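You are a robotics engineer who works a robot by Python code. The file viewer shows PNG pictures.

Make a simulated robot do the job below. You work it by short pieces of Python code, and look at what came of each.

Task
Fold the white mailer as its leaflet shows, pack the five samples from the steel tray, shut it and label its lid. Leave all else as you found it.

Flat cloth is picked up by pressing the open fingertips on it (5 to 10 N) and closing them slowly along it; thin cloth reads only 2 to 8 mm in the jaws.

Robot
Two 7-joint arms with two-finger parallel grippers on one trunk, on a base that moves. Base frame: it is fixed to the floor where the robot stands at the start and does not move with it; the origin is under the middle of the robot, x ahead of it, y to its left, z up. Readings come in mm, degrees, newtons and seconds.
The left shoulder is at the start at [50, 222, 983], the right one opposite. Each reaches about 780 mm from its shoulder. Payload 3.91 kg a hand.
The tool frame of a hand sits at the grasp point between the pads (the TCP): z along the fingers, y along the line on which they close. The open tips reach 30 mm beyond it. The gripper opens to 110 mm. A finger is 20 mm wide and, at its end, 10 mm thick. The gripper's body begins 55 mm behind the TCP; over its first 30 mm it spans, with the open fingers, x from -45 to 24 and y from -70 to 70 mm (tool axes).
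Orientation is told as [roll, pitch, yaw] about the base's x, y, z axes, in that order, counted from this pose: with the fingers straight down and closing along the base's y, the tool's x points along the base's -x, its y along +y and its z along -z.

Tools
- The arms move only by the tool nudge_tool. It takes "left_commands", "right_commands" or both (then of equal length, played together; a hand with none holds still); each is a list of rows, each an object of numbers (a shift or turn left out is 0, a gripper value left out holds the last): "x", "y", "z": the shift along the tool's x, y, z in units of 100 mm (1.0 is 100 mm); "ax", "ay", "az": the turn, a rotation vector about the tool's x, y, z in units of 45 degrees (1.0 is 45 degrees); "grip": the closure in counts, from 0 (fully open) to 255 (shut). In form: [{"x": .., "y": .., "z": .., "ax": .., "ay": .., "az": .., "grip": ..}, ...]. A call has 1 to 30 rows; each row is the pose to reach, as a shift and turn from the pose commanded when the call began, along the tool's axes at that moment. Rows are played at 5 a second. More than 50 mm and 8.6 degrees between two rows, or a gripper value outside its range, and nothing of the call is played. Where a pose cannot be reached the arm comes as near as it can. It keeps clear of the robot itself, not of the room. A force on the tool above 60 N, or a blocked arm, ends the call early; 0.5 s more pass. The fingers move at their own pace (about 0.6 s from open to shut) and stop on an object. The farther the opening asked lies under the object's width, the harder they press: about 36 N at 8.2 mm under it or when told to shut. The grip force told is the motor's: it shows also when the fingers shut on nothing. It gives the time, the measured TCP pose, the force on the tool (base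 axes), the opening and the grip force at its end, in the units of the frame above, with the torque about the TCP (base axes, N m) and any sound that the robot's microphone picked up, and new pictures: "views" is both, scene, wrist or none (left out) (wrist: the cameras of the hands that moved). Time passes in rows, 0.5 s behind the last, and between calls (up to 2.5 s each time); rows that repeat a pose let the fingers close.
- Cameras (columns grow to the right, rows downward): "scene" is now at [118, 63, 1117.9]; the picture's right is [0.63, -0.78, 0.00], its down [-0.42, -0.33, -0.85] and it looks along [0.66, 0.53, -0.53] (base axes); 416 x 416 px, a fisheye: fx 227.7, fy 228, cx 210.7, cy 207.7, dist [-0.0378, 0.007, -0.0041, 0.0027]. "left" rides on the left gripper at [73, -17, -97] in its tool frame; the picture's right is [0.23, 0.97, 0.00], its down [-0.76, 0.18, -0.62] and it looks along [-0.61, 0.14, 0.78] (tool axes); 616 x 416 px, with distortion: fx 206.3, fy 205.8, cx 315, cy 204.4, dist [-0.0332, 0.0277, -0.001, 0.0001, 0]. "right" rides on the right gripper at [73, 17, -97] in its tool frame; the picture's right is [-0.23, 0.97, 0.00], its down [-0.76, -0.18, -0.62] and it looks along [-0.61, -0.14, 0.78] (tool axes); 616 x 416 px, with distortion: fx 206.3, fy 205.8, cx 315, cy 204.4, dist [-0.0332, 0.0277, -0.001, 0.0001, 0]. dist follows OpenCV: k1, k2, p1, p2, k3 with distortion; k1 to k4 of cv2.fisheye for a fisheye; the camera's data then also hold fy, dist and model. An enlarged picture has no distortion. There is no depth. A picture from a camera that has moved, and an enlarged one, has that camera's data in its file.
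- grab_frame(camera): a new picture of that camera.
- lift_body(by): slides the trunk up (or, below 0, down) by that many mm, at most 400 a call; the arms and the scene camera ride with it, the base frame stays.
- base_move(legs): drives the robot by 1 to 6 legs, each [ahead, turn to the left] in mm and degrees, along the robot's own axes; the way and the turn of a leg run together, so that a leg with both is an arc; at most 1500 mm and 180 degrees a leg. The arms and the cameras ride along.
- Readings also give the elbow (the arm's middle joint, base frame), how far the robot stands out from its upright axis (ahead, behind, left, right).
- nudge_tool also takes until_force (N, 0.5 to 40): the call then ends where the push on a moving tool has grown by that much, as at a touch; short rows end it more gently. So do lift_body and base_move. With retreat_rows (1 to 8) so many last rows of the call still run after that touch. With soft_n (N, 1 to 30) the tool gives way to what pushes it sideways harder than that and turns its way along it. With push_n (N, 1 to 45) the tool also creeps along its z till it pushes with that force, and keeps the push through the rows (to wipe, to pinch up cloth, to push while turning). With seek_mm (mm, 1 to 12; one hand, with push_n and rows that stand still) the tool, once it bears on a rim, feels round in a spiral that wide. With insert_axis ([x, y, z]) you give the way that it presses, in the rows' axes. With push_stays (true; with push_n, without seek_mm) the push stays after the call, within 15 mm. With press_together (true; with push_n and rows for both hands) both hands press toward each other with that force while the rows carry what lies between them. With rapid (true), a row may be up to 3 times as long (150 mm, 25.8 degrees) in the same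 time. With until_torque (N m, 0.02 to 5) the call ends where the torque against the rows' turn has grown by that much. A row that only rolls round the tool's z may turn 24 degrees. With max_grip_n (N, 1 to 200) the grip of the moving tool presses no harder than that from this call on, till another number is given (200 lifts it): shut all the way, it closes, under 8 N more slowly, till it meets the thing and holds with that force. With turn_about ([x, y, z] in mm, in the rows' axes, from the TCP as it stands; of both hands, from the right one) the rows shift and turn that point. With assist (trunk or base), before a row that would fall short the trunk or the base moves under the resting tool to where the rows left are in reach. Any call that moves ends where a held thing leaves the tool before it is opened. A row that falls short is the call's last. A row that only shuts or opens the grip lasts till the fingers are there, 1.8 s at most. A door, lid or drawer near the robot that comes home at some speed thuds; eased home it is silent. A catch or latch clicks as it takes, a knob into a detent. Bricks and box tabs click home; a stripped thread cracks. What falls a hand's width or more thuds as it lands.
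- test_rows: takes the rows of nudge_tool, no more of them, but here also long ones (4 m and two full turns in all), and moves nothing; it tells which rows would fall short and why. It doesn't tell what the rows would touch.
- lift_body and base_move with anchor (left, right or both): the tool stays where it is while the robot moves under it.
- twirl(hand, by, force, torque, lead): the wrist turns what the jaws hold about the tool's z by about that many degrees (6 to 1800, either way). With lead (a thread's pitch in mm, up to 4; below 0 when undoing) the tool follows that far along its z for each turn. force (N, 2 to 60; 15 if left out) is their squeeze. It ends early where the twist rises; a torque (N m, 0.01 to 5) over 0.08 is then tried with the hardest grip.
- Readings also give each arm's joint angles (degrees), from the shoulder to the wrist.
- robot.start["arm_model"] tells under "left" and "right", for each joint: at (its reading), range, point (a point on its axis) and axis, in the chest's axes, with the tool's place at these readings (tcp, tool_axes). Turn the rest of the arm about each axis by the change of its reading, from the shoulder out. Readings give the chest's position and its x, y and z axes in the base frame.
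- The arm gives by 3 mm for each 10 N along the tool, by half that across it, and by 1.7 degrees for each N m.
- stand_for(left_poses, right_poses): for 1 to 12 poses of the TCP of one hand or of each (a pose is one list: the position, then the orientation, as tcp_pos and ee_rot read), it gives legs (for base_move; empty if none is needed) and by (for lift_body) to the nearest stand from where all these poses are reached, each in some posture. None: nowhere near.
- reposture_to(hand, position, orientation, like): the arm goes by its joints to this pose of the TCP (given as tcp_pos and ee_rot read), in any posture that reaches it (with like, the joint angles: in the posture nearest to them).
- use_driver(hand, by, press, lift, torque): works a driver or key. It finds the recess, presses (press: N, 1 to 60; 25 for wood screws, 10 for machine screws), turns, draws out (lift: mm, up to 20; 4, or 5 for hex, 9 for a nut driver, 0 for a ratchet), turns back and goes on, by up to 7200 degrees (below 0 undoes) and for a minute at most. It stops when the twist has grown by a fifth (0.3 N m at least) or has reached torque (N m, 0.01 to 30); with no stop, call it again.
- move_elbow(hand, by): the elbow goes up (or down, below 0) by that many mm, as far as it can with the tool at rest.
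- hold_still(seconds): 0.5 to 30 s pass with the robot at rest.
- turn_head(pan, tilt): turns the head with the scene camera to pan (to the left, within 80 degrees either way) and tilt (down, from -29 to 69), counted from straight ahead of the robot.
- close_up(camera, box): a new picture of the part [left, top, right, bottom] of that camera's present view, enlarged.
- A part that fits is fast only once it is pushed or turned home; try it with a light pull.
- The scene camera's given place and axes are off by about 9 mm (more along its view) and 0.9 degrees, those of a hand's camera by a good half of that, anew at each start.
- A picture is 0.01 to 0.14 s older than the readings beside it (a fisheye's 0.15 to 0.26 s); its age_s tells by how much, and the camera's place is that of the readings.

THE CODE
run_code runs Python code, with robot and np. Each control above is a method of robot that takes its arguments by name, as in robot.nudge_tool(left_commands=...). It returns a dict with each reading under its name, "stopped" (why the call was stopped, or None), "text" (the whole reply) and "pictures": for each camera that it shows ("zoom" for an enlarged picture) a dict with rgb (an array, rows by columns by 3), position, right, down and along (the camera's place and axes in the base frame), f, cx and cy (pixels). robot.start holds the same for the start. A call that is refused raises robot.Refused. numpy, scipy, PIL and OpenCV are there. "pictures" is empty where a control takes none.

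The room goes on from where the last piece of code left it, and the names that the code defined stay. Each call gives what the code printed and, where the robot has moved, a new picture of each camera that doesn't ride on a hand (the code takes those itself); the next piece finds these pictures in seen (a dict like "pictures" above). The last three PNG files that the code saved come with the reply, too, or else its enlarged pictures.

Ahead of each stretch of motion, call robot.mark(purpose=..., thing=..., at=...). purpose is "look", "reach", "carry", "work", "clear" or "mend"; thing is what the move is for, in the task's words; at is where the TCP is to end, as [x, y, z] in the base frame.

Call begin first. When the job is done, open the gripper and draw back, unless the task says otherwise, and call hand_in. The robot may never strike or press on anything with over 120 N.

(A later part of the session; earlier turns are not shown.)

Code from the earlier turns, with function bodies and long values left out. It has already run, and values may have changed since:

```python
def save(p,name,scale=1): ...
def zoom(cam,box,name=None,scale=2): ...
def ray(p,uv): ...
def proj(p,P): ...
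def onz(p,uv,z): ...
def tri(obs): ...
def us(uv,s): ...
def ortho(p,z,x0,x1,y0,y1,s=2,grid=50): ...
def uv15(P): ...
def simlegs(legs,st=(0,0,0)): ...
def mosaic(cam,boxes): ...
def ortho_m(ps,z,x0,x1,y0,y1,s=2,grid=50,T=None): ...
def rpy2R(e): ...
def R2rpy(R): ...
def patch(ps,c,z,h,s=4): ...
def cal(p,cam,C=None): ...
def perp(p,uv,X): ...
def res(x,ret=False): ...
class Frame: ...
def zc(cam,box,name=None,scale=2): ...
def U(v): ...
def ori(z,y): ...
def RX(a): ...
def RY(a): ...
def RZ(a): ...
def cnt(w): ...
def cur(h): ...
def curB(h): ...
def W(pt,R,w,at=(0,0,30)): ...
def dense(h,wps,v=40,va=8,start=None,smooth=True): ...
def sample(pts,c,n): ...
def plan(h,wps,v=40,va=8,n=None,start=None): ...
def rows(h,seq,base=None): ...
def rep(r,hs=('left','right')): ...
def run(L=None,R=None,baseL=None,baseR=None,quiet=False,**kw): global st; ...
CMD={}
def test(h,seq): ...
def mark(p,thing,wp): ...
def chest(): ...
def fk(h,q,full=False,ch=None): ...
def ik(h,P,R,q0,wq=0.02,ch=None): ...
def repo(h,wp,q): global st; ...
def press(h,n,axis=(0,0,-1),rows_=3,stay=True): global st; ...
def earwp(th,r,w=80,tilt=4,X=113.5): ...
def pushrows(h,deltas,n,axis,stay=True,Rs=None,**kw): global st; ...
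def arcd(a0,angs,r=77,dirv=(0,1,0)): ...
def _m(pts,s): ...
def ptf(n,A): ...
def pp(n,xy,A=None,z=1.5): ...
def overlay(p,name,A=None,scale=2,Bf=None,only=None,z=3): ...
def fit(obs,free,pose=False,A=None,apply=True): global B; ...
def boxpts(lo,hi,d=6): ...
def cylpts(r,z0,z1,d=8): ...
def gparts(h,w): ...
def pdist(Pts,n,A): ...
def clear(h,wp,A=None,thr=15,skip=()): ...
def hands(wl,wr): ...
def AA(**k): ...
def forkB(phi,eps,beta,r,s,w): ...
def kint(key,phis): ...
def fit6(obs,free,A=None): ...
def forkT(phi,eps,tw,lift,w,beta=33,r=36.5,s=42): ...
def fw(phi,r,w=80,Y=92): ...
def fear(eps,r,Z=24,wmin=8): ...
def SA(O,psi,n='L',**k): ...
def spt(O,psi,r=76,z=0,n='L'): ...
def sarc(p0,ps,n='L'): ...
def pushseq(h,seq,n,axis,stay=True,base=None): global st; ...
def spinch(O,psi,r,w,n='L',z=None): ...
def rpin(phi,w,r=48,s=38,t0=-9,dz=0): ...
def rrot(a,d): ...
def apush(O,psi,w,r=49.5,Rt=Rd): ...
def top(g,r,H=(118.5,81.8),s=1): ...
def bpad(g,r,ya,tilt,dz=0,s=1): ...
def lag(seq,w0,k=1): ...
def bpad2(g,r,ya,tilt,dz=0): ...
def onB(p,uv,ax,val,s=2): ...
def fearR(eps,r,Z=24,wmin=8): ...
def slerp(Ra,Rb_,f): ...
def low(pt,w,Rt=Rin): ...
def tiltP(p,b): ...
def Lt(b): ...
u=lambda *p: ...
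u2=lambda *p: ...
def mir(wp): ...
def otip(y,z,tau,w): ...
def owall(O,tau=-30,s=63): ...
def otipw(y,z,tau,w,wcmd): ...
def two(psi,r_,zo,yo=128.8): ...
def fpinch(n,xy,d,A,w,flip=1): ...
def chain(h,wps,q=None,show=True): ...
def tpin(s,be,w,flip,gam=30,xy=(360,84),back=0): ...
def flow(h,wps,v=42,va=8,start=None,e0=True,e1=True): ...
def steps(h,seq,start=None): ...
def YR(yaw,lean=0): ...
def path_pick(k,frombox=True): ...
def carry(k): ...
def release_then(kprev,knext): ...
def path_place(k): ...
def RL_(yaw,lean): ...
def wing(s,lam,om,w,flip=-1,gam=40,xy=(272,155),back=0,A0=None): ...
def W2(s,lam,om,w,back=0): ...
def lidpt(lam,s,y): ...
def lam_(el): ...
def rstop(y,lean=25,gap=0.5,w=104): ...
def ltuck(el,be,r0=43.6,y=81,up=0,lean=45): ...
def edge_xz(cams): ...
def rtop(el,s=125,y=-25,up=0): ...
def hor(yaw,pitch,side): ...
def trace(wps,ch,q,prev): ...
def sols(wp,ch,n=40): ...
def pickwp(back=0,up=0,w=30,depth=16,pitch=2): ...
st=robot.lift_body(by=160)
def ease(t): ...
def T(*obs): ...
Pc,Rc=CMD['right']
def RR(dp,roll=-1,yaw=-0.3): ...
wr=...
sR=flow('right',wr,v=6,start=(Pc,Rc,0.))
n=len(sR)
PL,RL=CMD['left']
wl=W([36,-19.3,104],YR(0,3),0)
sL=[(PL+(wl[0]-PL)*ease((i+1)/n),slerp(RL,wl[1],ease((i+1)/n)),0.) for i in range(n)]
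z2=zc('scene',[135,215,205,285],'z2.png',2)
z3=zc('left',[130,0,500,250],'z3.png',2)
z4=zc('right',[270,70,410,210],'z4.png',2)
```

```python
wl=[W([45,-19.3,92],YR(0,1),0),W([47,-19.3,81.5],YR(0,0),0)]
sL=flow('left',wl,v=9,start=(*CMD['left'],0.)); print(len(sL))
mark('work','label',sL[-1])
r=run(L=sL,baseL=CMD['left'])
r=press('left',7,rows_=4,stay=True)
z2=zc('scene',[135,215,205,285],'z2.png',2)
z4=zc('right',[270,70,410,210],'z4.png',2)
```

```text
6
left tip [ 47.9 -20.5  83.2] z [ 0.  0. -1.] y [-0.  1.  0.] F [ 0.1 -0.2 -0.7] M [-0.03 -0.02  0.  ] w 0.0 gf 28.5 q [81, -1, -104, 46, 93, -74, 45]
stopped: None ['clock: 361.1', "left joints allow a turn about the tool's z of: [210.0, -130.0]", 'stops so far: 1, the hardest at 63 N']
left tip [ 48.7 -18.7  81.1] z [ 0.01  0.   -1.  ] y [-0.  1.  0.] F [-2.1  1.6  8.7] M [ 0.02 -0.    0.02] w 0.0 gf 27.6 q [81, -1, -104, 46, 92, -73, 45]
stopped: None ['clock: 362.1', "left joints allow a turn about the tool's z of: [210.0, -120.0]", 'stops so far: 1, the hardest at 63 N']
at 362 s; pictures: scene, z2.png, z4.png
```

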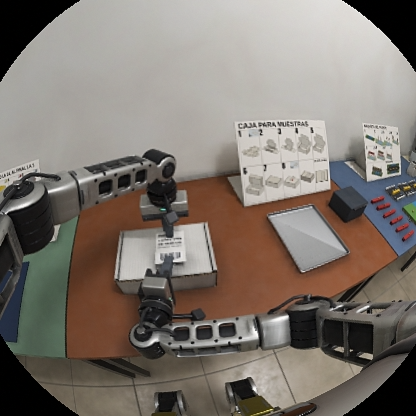

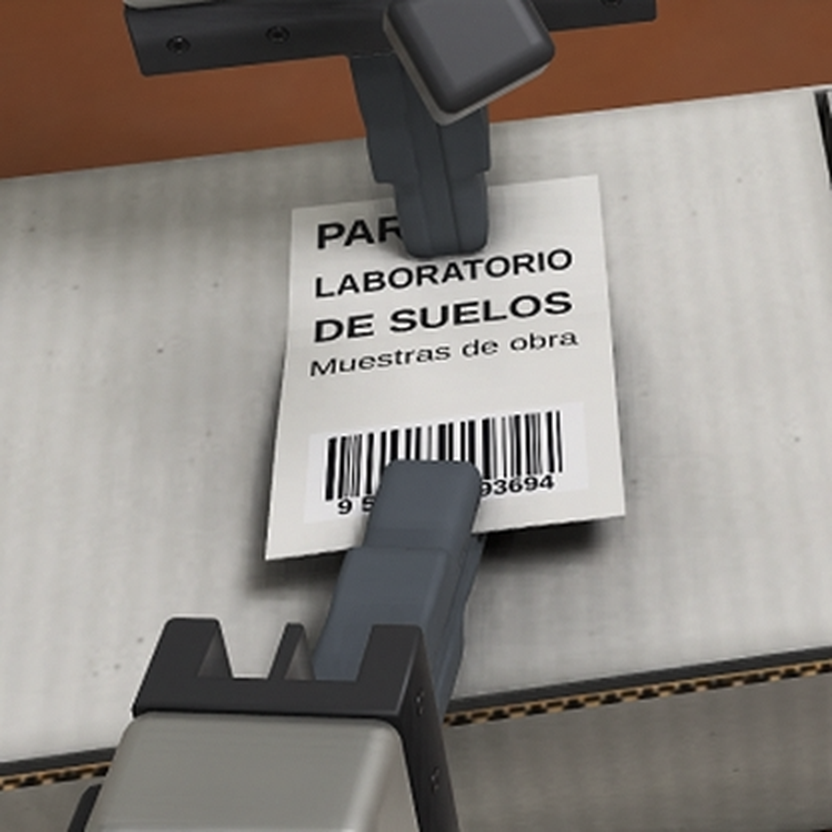

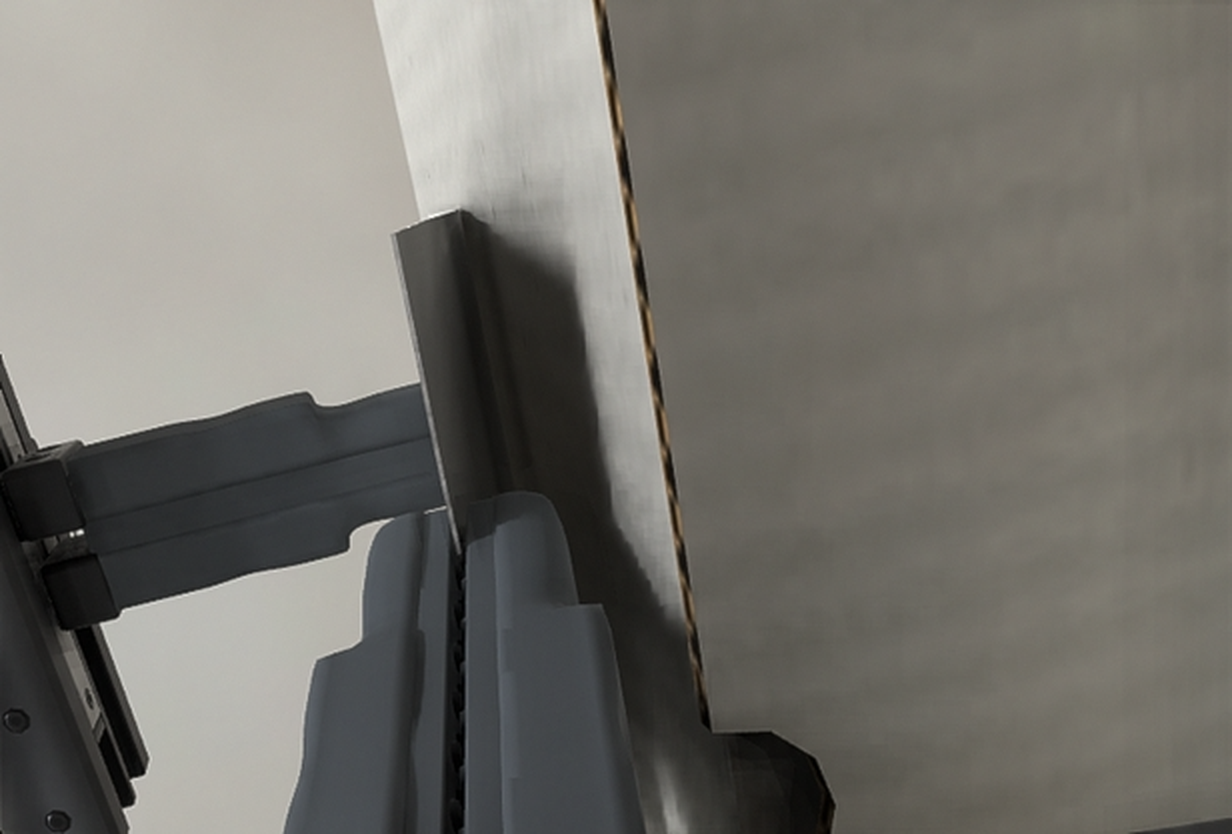

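```python
Pc,Rc=CMD['right']; tipc=Pc+30*Rc[:,2]
sR=[W(tipc+[0,0,1.0],Rc,7),W(tipc+[0,0,1.5],Rc,7),W(tipc+[-1,0,1.5],Rc,7),W(tipc+[-7,0.5,1.5],Rc,7),W(tipc+[-17,1,1.7],Rc,7),W(tipc+[-31,1,3],Rc,7),W(tipc+[-46,0,5],Rc,7),W(tipc+[-57,-2,6],Rc,7),W(tipc+[-62,-4,6],Rc,7)]
print([clear('right',s,thr=4) for s in sR])
test('right',sR)
```

```text
[['f+/front 4'], [], ['f+/front 4'], ['f+/front 3'], ['f+/front 2'], [], [], [], []]
right every row is in reach
at 362 s; pictures: scene
```

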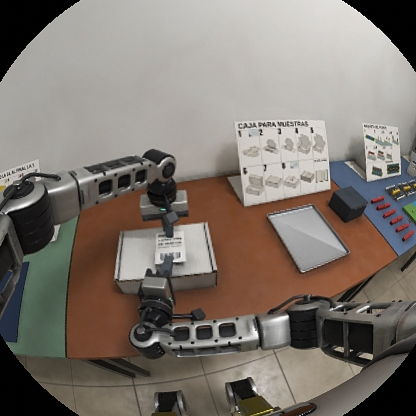

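```python
for uv in [(605,50),(640,300),(668,500),(700,700)]:
    print(onB(z4,uv,2,80.5).round(1))
for uv in [(460,718),(820,663),(20,778)]:
    print(onB(z2,uv,2,80.5).round(1))
sR=[W(tipc+[0,0,1.5],Rc,7),W(tipc+[0,0,2],Rc,7),W(tipc+[-1,0,2.3],Rc,7),W(tipc+[-7,0.5,2.8],Rc,7),W(tipc+[-17,1,3.2],Rc,7),W(tipc+[-31,0,3.5],Rc,7),W(tipc+[-46,-2,3],Rc,7),W(tipc+[-56,-5,-1],Rc,7),W([-98,-26,83],Rc,7),W([-95,-28,76],Rc,0),W([-92,-28,73],Rc,0)]
print([clear('right',s,thr=6) for s in sR]); print(clear('right',sR[-1],thr=25))
test('right',sR)
for x in (0,-30,-60):
    wl=W([x,-19.3,78],YR(0,0),0); q,e=ik('left',wl[0],wl[1],np.array(st['left_joint angles'])); print(x,np.round(q),round(e,2),round(hands(wl,sR[-1])))
test('left',plan('left',[W([-60,-19.3,78],YR(0,0),0)],v=10))
```

```text
[-86.4 -63.8  80.5]
[-85.5 -46.4  80.5]
[-84.7 -29.9  80.5]
[-85.3 -11.2  80.5]
[-88.2 -19.5  80.5]
[-87.  -94.9  80.5]
[-87.9  69.2  80.5]
[['f+/front 4', 'f+/lid 5'], ['f+/front 5', 'f+/lid 5'], ['f+/front 5', 'f+/lid 6'], ['f+/front 4'], ['f+/front 3'], ['f+/front 6'], ['f+/front 3'], [], [], ['f+/front 6', 'f-/front 5'], ['f+/front 3', 'f-/front 2']]
['f+/front 3', 'f+/lid 12', 'f+/tuck 11', 'f-/front 2', 'f-/lid 12', 'f-/tuck 11', 'body/table 17']
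right every row is in reach
0 [  82.    6. -106.   66.   90.  -72.   57.] 0.01 78
-30 [  83.   10. -107.   76.   87.  -71.   64.] 0.01 48
-60 [  83.   12. -107.   84.   85.  -71.   71.] 0.01 18
left every row is in reach
at 362 s; pictures: scene
```

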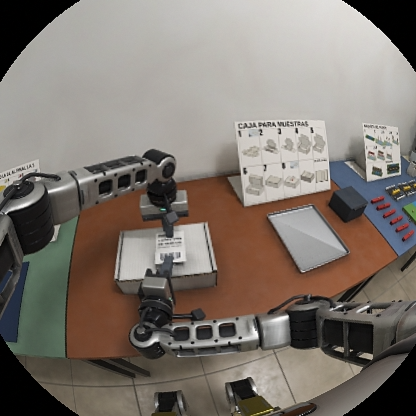

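```python
sR[-1]=W([-91.5,-28,74],Rc,0); sR[-2]=W([-95,-28,77],Rc,0)
sR[6]=W(tipc+[-46,-2,4.5],Rc,7); sR[5]=W(tipc+[-31,0,4.2],Rc,7); sR[4]=W(tipc+[-17,1,3.8],Rc,7)
mark('clear','label',sR[-1])
r=run(R=sR,baseR=CMD['right']); rep(r,['left'])
z2=zc('scene',[135,215,205,285],'z2.png',2)
z3=zc('left',[130,0,500,250],'z3.png',2)
z4=zc('right',[250,60,410,220],'z4.png',2)
```

```text
right tip [-92.  -26.6  74.9] z [ 0.96 -0.21 -0.17] y [-0.17  0.   -0.99] F [ 0.2 -0.8  0.1] M [-0.02 -0.02 -0.03] w 0.0 gf 26.4 q [21, 3, -86, 87, -58, -98, 4]
stopped: None ['clock: 364.7', "right joints allow a turn about the tool's z of: [70.0, -190.0]", 'stops so far: 1, the hardest at 63 N']
left tip [ 48.7 -18.7  81.1] z [ 0.01  0.   -1.  ] y [-0.  1.  0.] F [-1.6  1.5  7.9] M [ 0.01 -0.04  0.01] w 0.0 gf 27.8 q [81, -1, -104, 46, 92, -74, 45]
stopped: None ['clock: 364.7', "right joints allow a turn about the tool's z of: [70.0, -190.0]", 'stops so far: 1, the hardest at 63 N']
at 365 s; pictures: scene, z2.png, z3.png, z4.png
```

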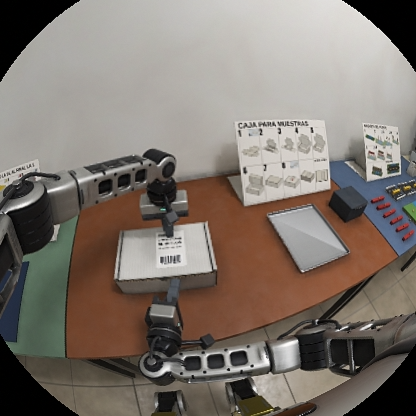

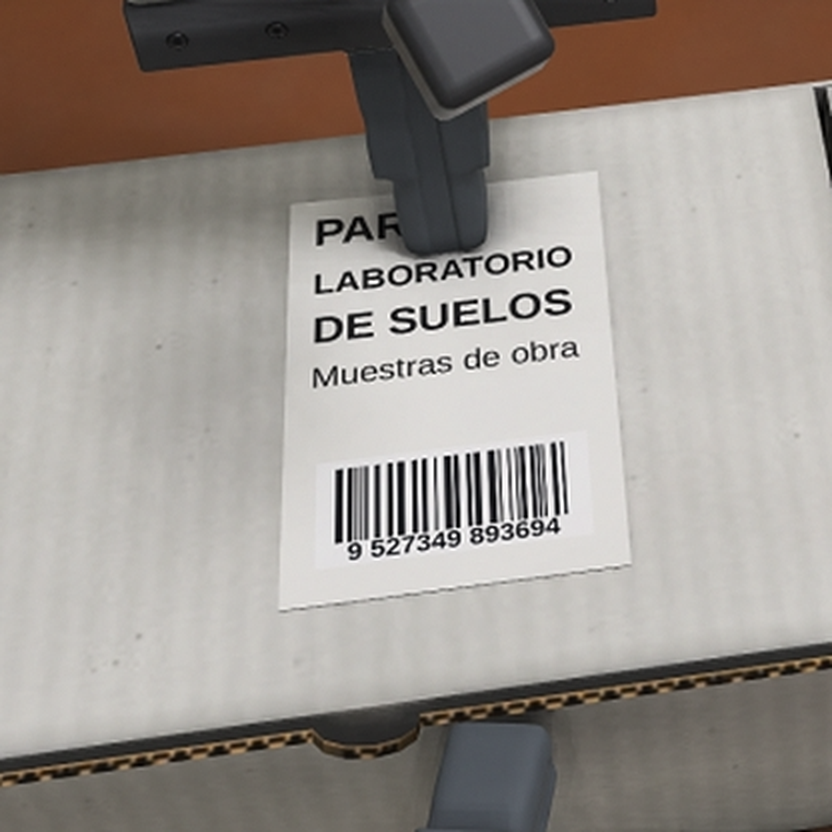

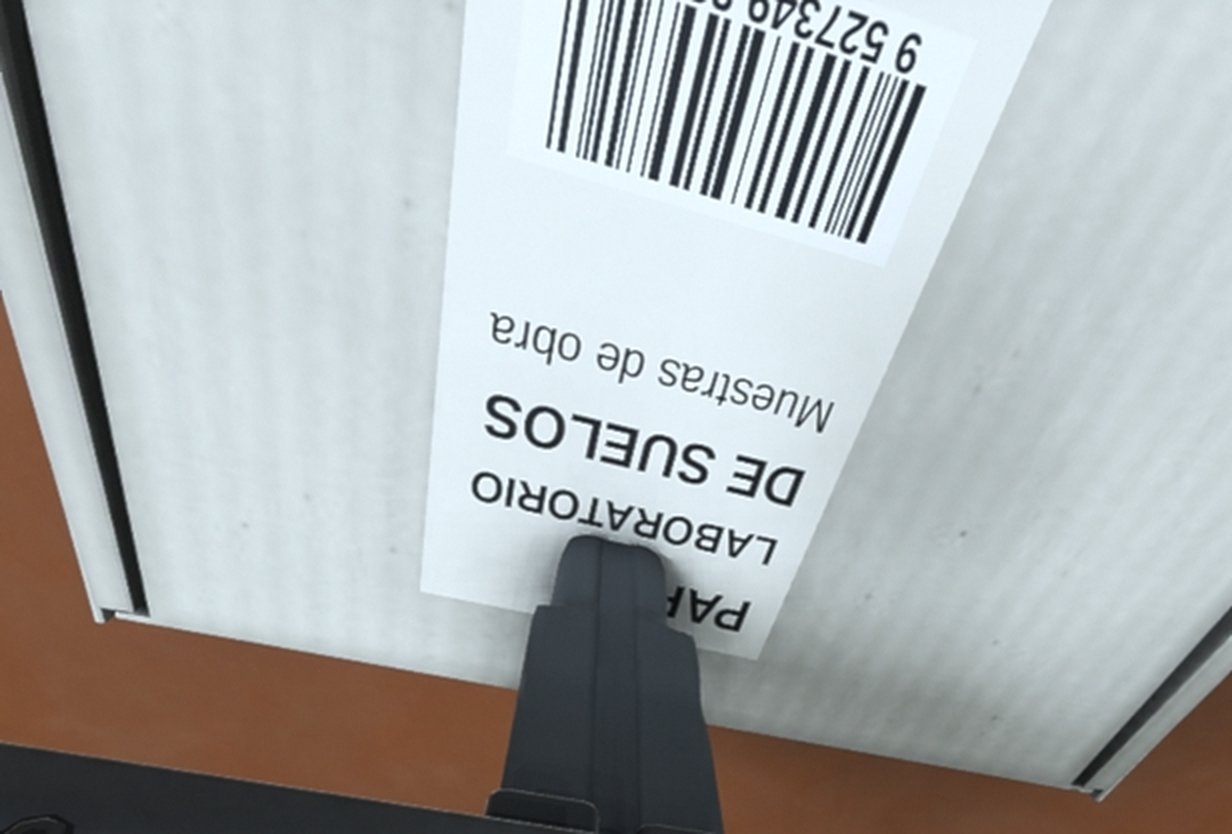

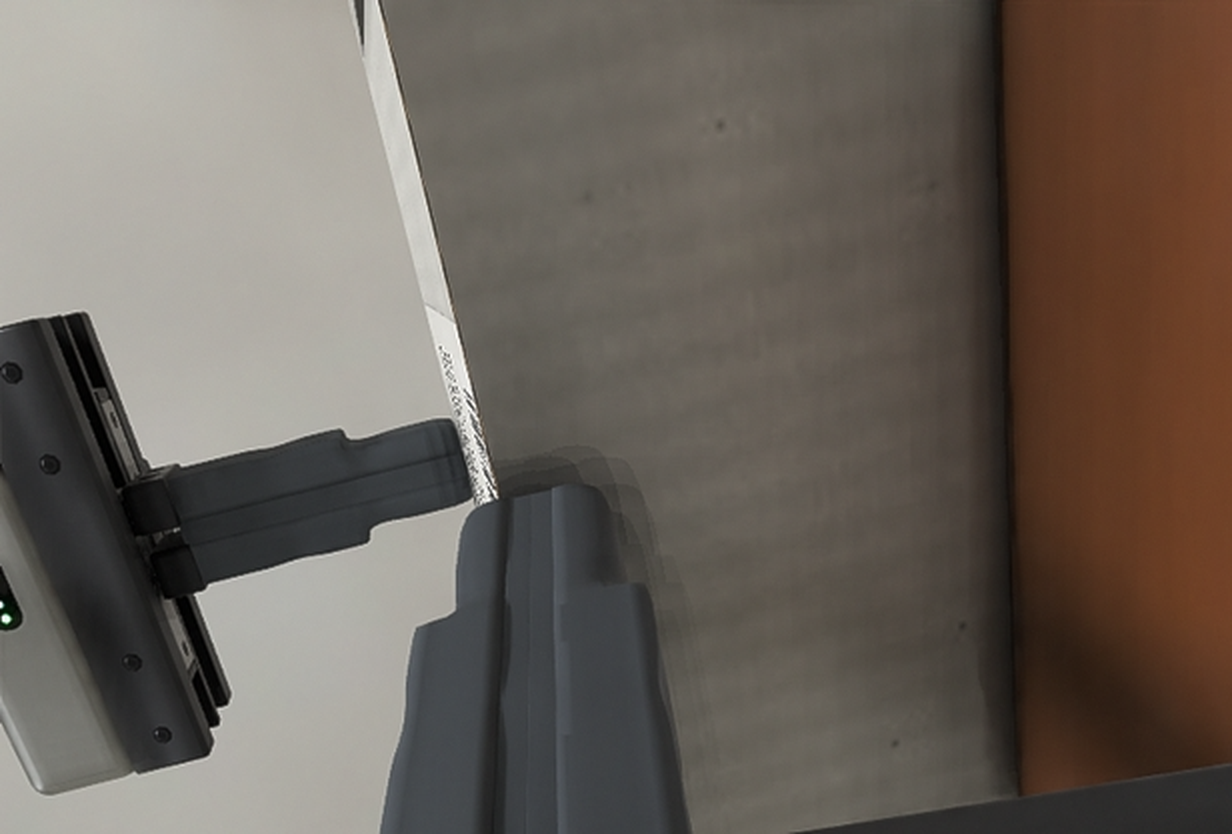

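```python
P,R_=curB('left')
mark('work','label',W([-52,-19.3,78],YR(0,2),0))
Rs=[RY(-a)@R_ for a in (0.2,0.6,1.0,1.3)]
ds=[np.array([x,0,0])+30*(R_[:,2]-Rr[:,2]) for x,Rr in zip((-3,-9,-17,-24),Rs)]
r=pushrows('left',ds,5.5,(0,0,-1),stay=True,Rs=Rs); rep(r,['right'])
z2=zc('scene',[135,215,205,285],'z2.png',2)
z3=zc('left',[130,0,500,250],'z3.png',2)
```

```text
left tip [ 25.6 -20.7  80. ] z [ 0.03  0.   -1.  ] y [-0.  1.  0.] F [3.  0.6 7. ] M [ 0.03 -0.11 -0.04] w 0.0 gf 28.2 q [82, 4, -105, 59, 90, -72, 54]
stopped: None ['clock: 365.8', "left joints allow a turn about the tool's z of: [220.0, -120.0]", 'stops so far: 1, the hardest at 63 N']
right tip [-91.7 -27.4  76.5] z [ 0.96 -0.21 -0.17] y [-0.17  0.   -0.99] F [ 0.9 -0.3 -0.4] M [ 0.02  0.01 -0.03] w 0.0 gf 26.1 q [21, 4, -86, 87, -58, -98, 4]
stopped: None ['clock: 365.8', "left joints allow a turn about the tool's z of: [220.0, -120.0]", 'stops so far: 1, the hardest at 63 N']
at 366 s; pictures: scene, z2.png, z3.png
```

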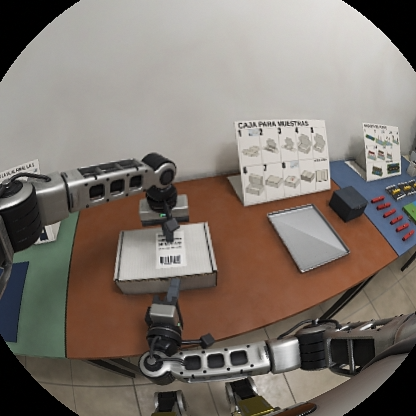

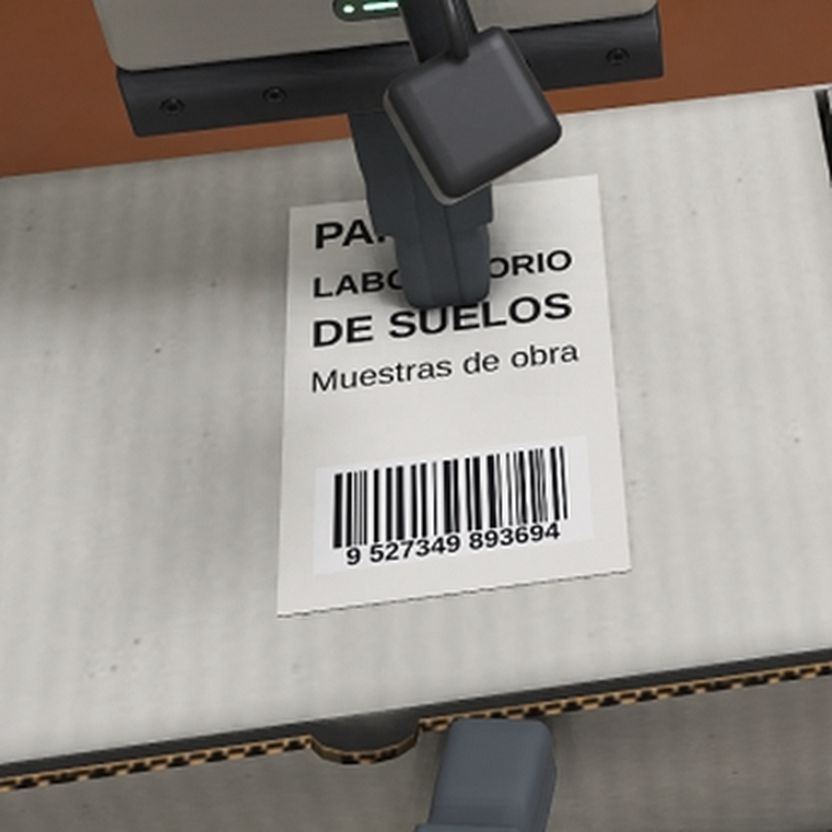

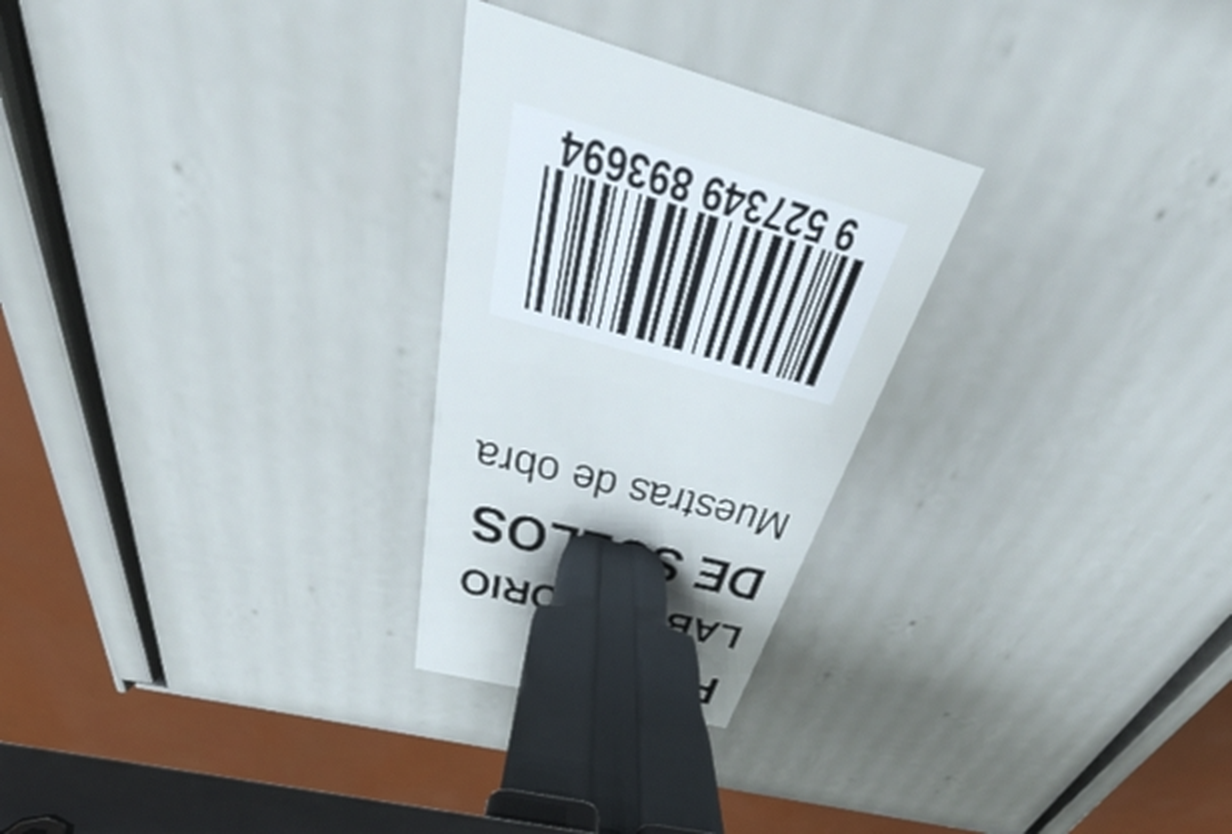

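```python
xs=[-4,-11,-19,-27,-35,-43,-51,-59,-66,-71,-74,-75]
ds=[[x,1.0*min(1,-x/40),0.022*x] for x in xs]
r=pushrows('left',ds,6,(0,0,-1),stay=True); rep(r,['right'])
z2=zc('scene',[105,195,235,325],'z2.png',2)
z3=zc('left',[130,0,500,250],'z3.png',2)
z4=zc('right',[250,60,410,220],'z4.png',2)
```

```text
left tip [-49.1 -18.   76.8] z [ 0.03  0.   -1.  ] y [-0.  1.  0.] F [ 4.2 -0.3  3.8] M [ 0.02 -0.04 -0.02] w 0.0 gf 27.6 q [83, 13, -106, 84, 83, -71, 71]
stopped: None ['clock: 368.4', "left joints allow a turn about the tool's z of: [240.0, -100.0]", 'stops so far: 1, the hardest at 63 N']
right tip [-92.  -27.3  76.5] z [ 0.96 -0.21 -0.17] y [-0.17  0.   -0.99] F [-0.9  0.2 -0.1] M [ 0.01 -0.02 -0.02] w 0.0 gf 26.2 q [21, 3, -86, 87, -58, -98, 4]
stopped: None ['clock: 368.4', "left joints allow a turn about the tool's z of: [240.0, -100.0]", 'stops so far: 1, the hardest at 63 N']
at 368 s; pictures: scene, z2.png, z3.png, z4.png
```

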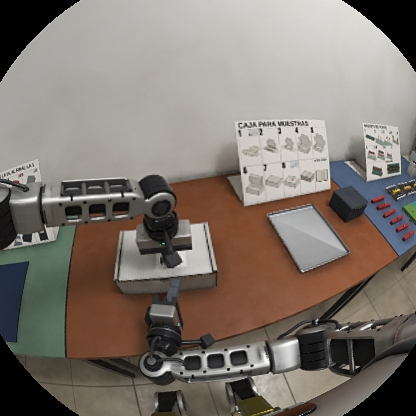

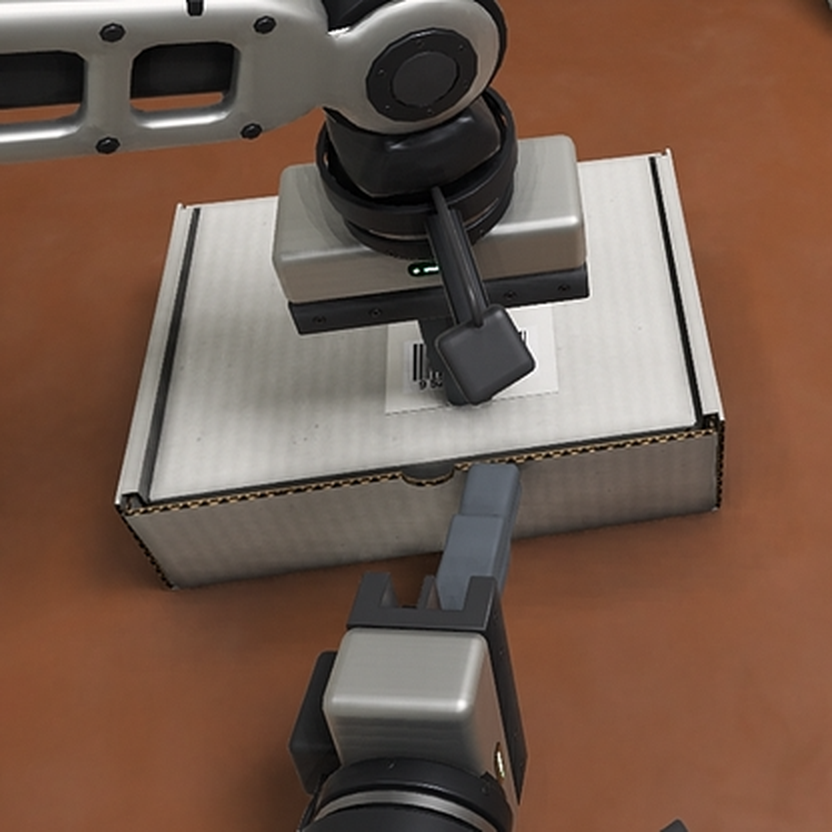

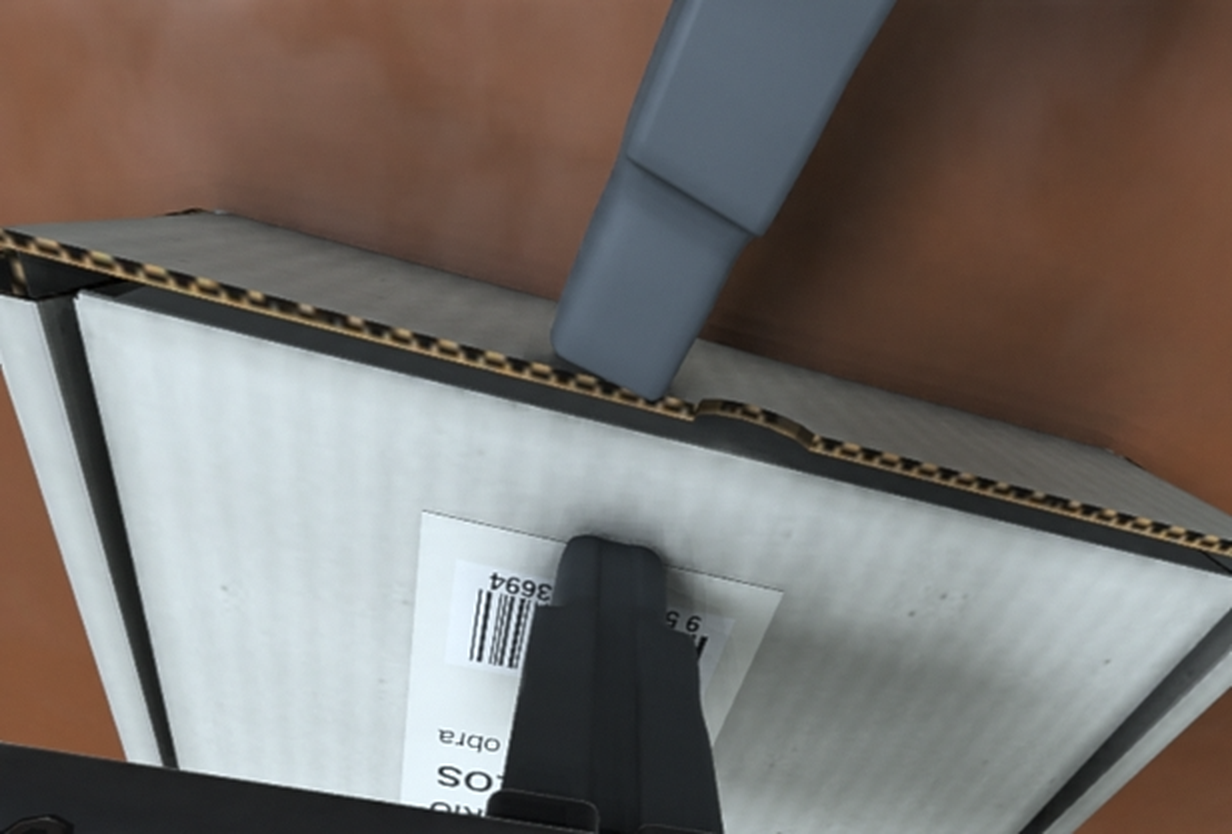

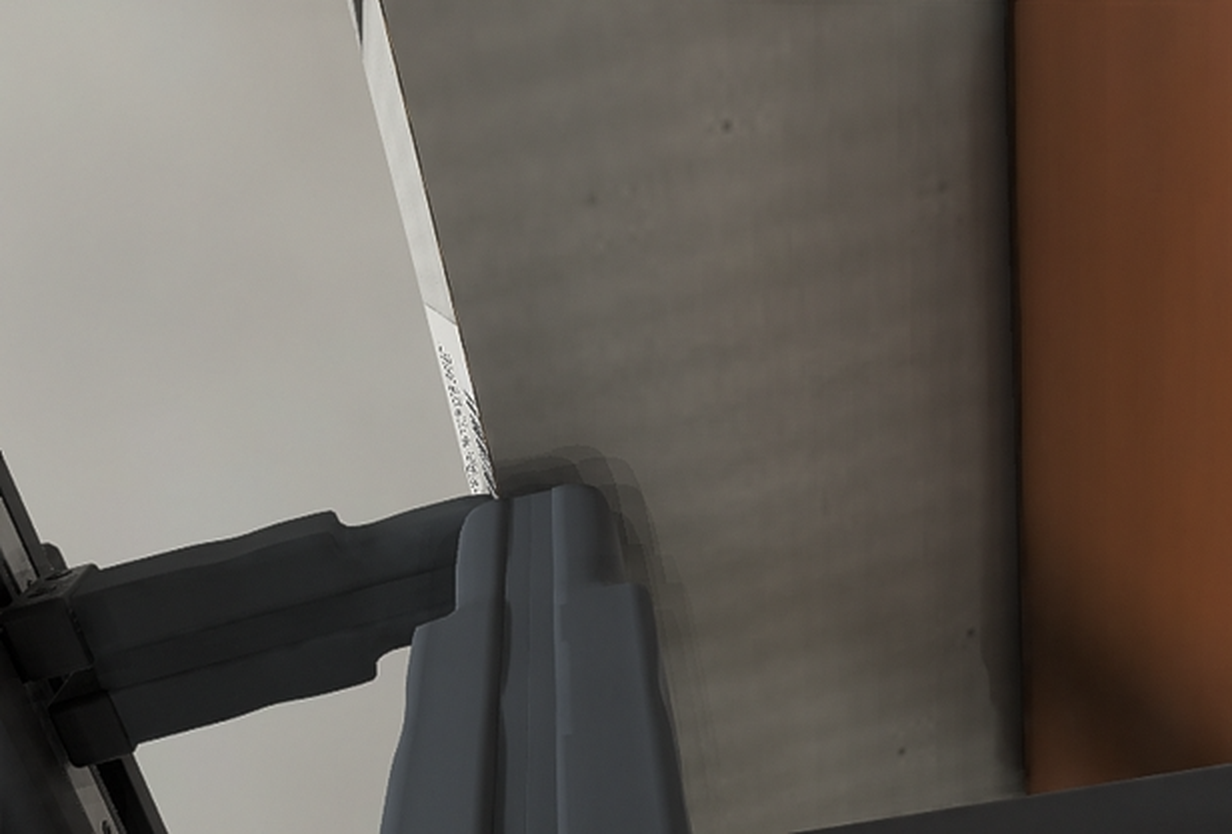

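```python
P,R_=curB('left'); tip=P+30*R_[:,2]
sL=[W(tip+[1,-0.5,7],R_,0),W(tip+[1.5,-1,10],R_,0),W(tip+[1.5,-1,10],R_,48),W(tip+[1.5,-1,8],R_,48),W(tip+[1.5,-1,4],R_,48)]
mark('work','label',W([50,-19.3,80],R_,48))
r=run(L=sL)
z3=zc('left',[130,0,500,250],'z3.png',2)
```

```text
left tip [-49.4 -18.8  79. ] z [ 0.03  0.   -1.  ] y [-0.  1.  0.] F [-0.6 -0.3 -0.3] M [-0.01 -0.05 -0.01] w 48.1 gf 0.1 q [83, 12, -106, 83, 84, -72, 71]
stopped: None ['clock: 370.3', "left joints allow a turn about the tool's z of: [240.0, -100.0]", 'stops so far: 1, the hardest at 63 N']
at 370 s; pictures: scene, z3.png
```

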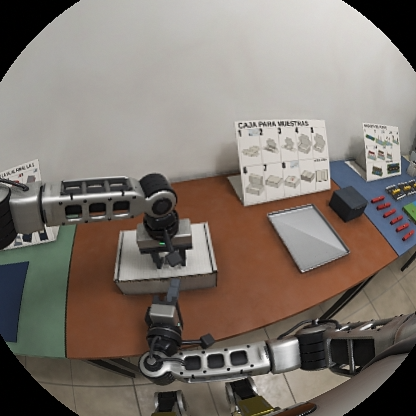

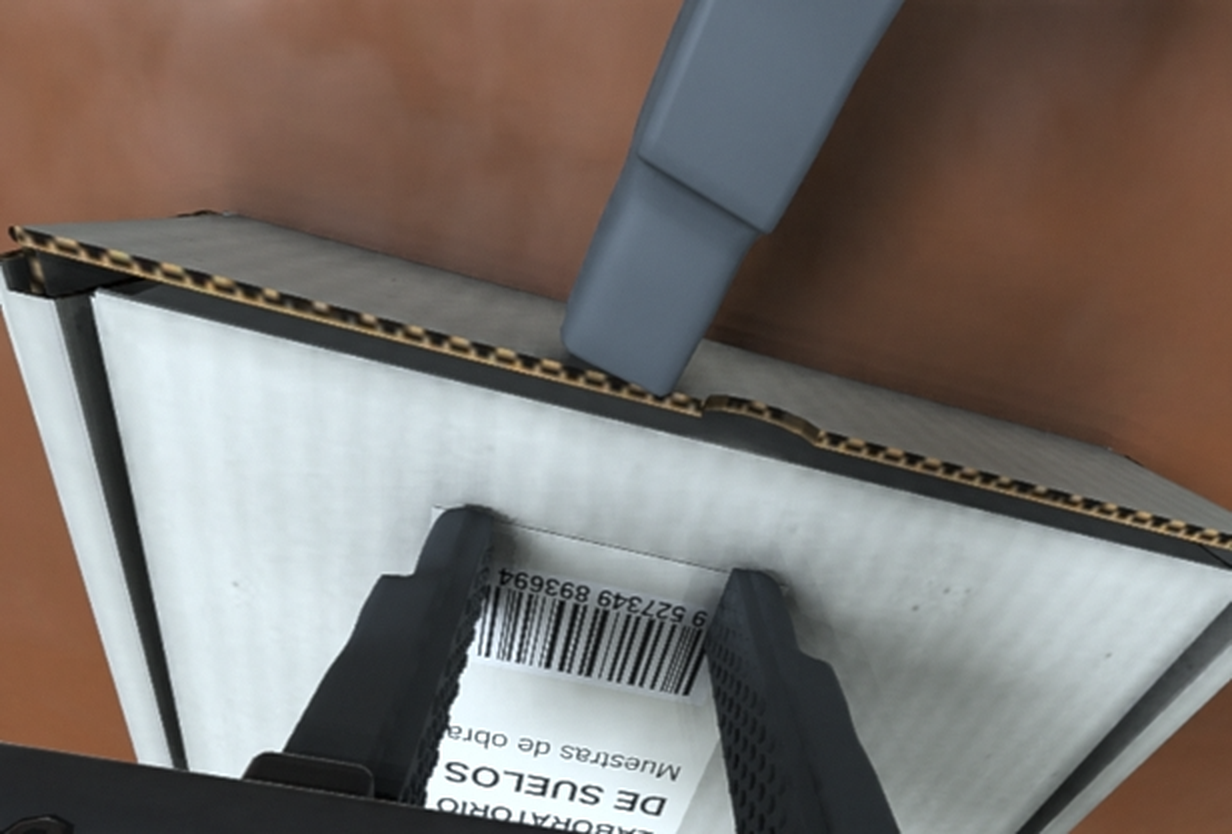

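```python
xs=[0,0,0,0,3,9,16,23]
ds=[[x,-0.5*min(1,x/20),0.03*x] for x in xs]
r=pushrows('left',ds,6,(0,0,-1),stay=True); rep(r,['right'])
z3=zc('left',[130,0,500,250],'z3.png',2)
z2=zc('scene',[105,195,235,325],'z2.png',2)
```

```text
left tip [-27.5 -20.2  77.6] z [ 0.02  0.   -1.  ] y [-0.  1.  0.] F [-3.   1.3  6.2] M [-0.02  0.08  0.  ] w 48.1 gf 0.1 q [82, 10, -105, 77, 84, -72, 66]
stopped: None ['clock: 372.4', "left joints allow a turn about the tool's z of: [230.0, -110.0]", 'stops so far: 1, the hardest at 63 N']
right tip [-92.  -27.3  76.7] z [ 0.96 -0.21 -0.17] y [-0.17  0.   -0.99] F [-0.3  0.8 -0.2] M [-0.01  0.    0.01] w 0.0 gf 25.8 q [21, 3, -86, 87, -58, -98, 4]
stopped: None ['clock: 372.4', "left joints allow a turn about the tool's z of: [230.0, -110.0]", 'stops so far: 1, the hardest at 63 N']
at 372 s; pictures: scene, z3.png, z2.png
```

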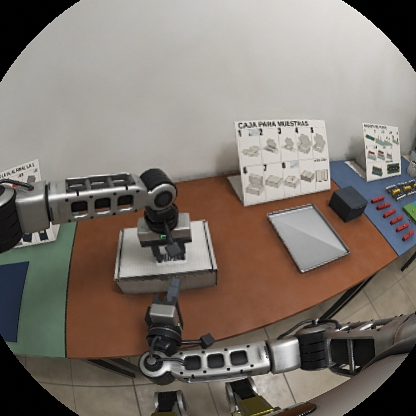

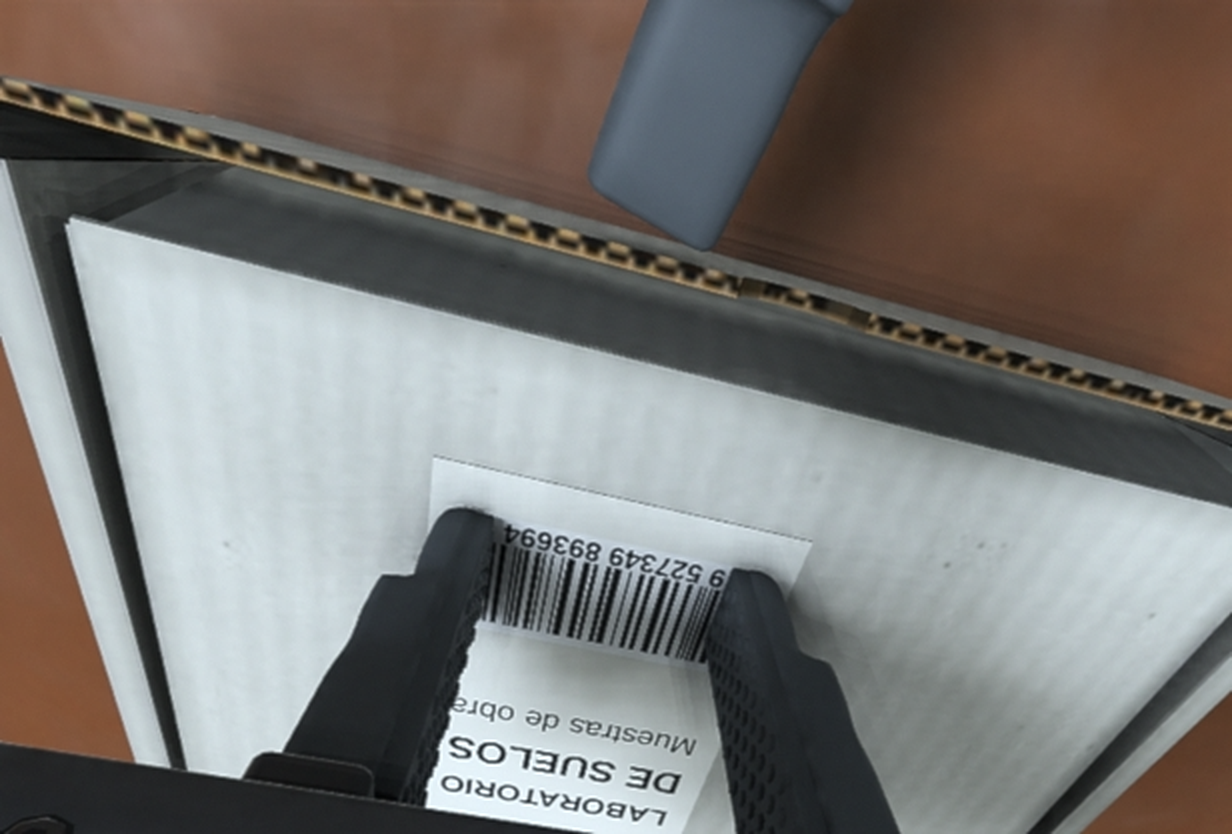

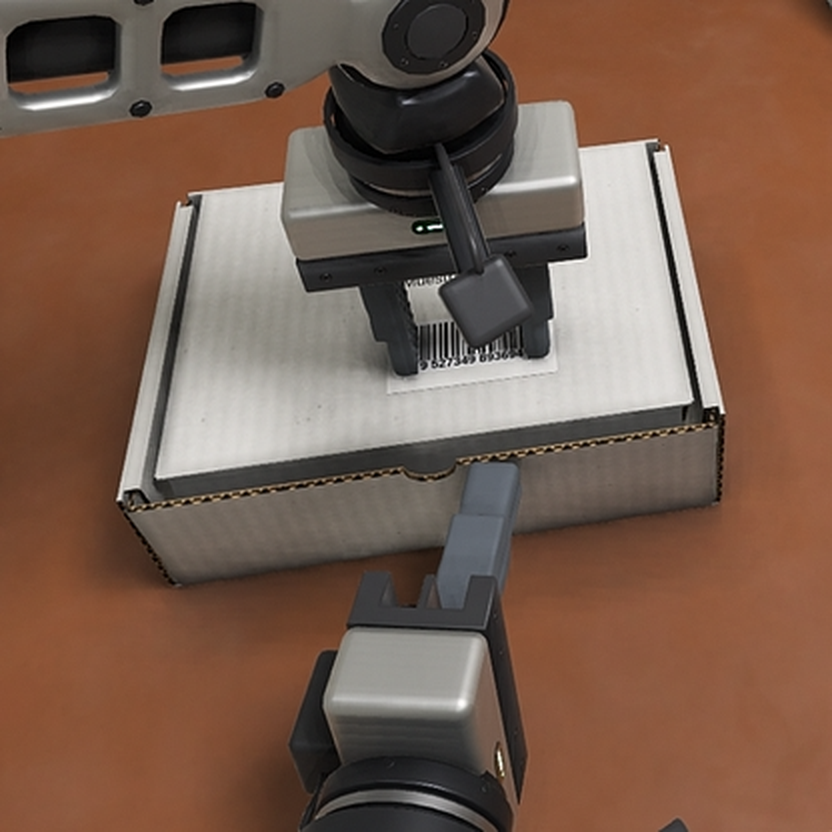

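```python
xs=[-3,-8,-13,-18,-21,-22]
ds=[[x,0.5*min(1,-x/20),0.02*x] for x in xs]
mark('mend','mailer lid',W([-49,-19.3,77],R_,48))
r=pushrows('left',ds,6,(0,0,-1),stay=True); rep(r,['right'])
z3=zc('left',[130,0,500,250],'z3.png',2)
z2=zc('scene',[105,195,235,325],'z2.png',2)
```

```text
left tip [-47.3 -18.5  77.3] z [ 0.03  0.   -1.  ] y [-0.  1. -0.] F [ 4.  -0.5  5.2] M [ 0.02 -0.11  0.02] w 48.1 gf 0.0 q [82, 12, -105, 83, 82, -72, 70]
stopped: None ['clock: 374.0', "left joints allow a turn about the tool's z of: [240.0, -100.0]", 'stops so far: 1, the hardest at 63 N']
right tip [-91.7 -27.5  76.4] z [ 0.96 -0.21 -0.17] y [-0.17  0.   -0.98] F [-1.   0.3 -0.4] M [-0.05 -0.05  0.  ] w 0.0 gf 25.4 q [21, 3, -86, 87, -58, -98, 4]
stopped: None ['clock: 374.0', "left joints allow a turn about the tool's z of: [240.0, -100.0]", 'stops so far: 1, the hardest at 63 N']
at 374 s; pictures: scene, z3.png, z2.png
```

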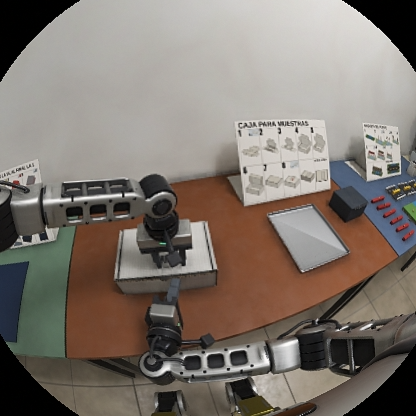

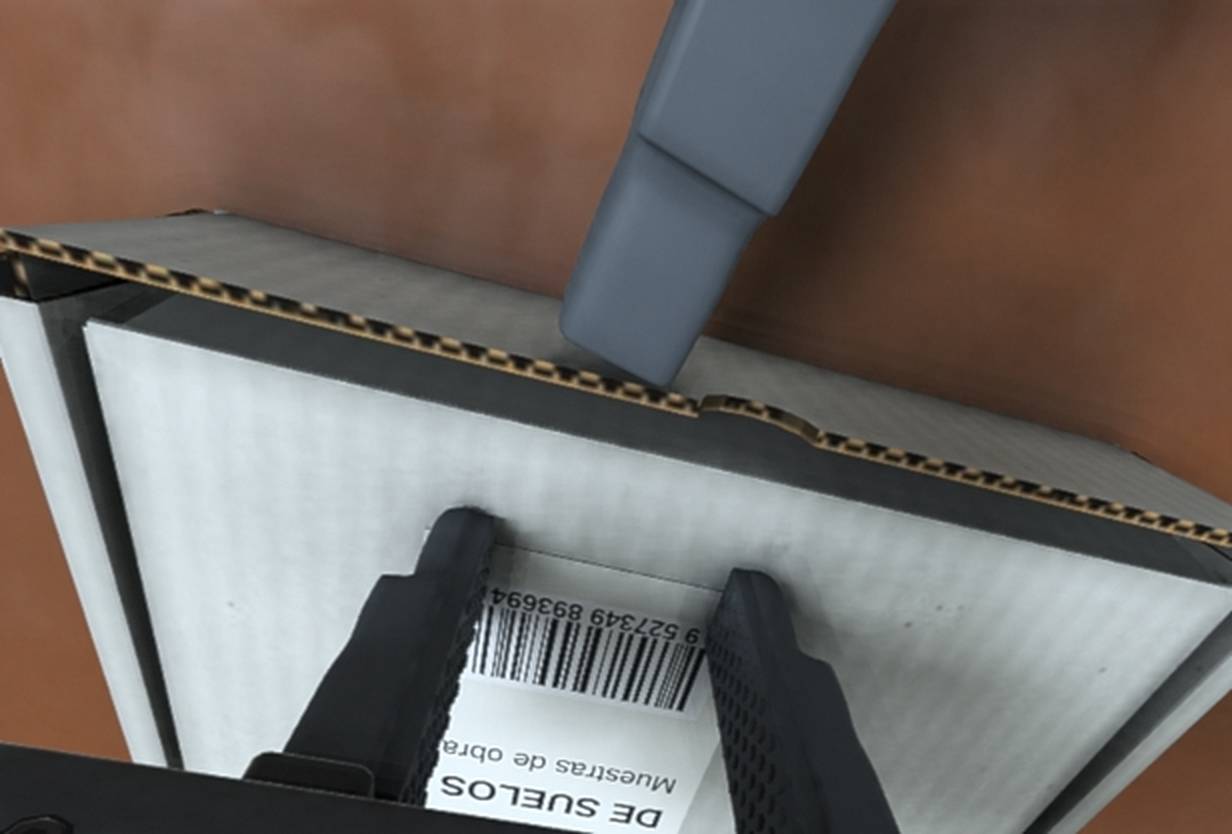

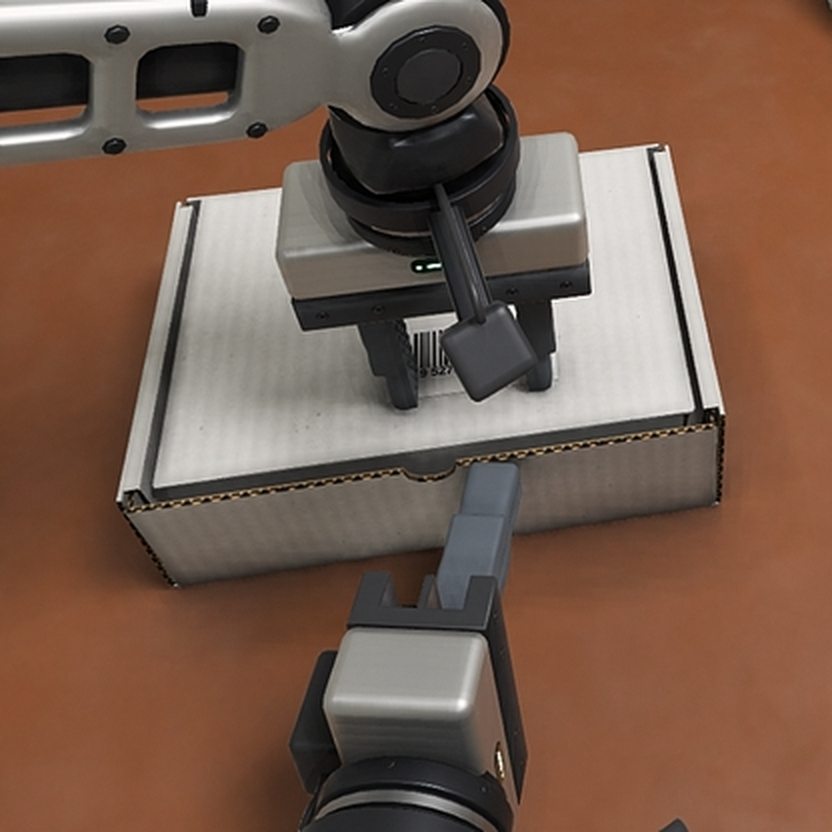

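```python
P,R_=curB('left'); tip=P+30*R_[:,2]
wl=[W(tip+[1,0,11],R_,48),W(tip+[25,-0.5,21],R_,48),W([40,-19.3,100],R_,48),W([53,-19.3,92],R_,48),W([54,-19.3,85.5],R_,48)]
sL=flow('left',wl,v=20); print(len(sL),[np.round(s[0]+30*s[1][:,2]).tolist() for s in sL])
mark('work','label',sL[-1])
r=run(L=sL)
z3=zc('left',[130,0,500,250],'z3.png',2)
z2=zc('scene',[105,195,235,325],'z2.png',2)
```

```text
9 [[-47.0, -18.0, 87.0], [-36.0, -19.0, 95.0], [-19.0, -19.0, 99.0], [-3.0, -19.0, 99.0], [14.0, -19.0, 100.0], [30.0, -19.0, 100.0], [46.0, -19.0, 98.0], [53.0, -19.0, 90.0], [54.0, -19.0, 86.0]]
left tip [ 53.1 -18.5  82.9] z [ 0.03  0.   -1.  ] y [-0.  1. -0.] F [-0.3  0.6 -0.2] M [-0.04  0.03  0.01] w 48.1 gf 0.1 q [79, 0, -100, 47, 88, -75, 46]
stopped: None ['clock: 376.3', "left joints allow a turn about the tool's z of: [210.0, -120.0]", 'stops so far: 1, the hardest at 63 N']
at 376 s; pictures: scene, z3.png, z2.png
```

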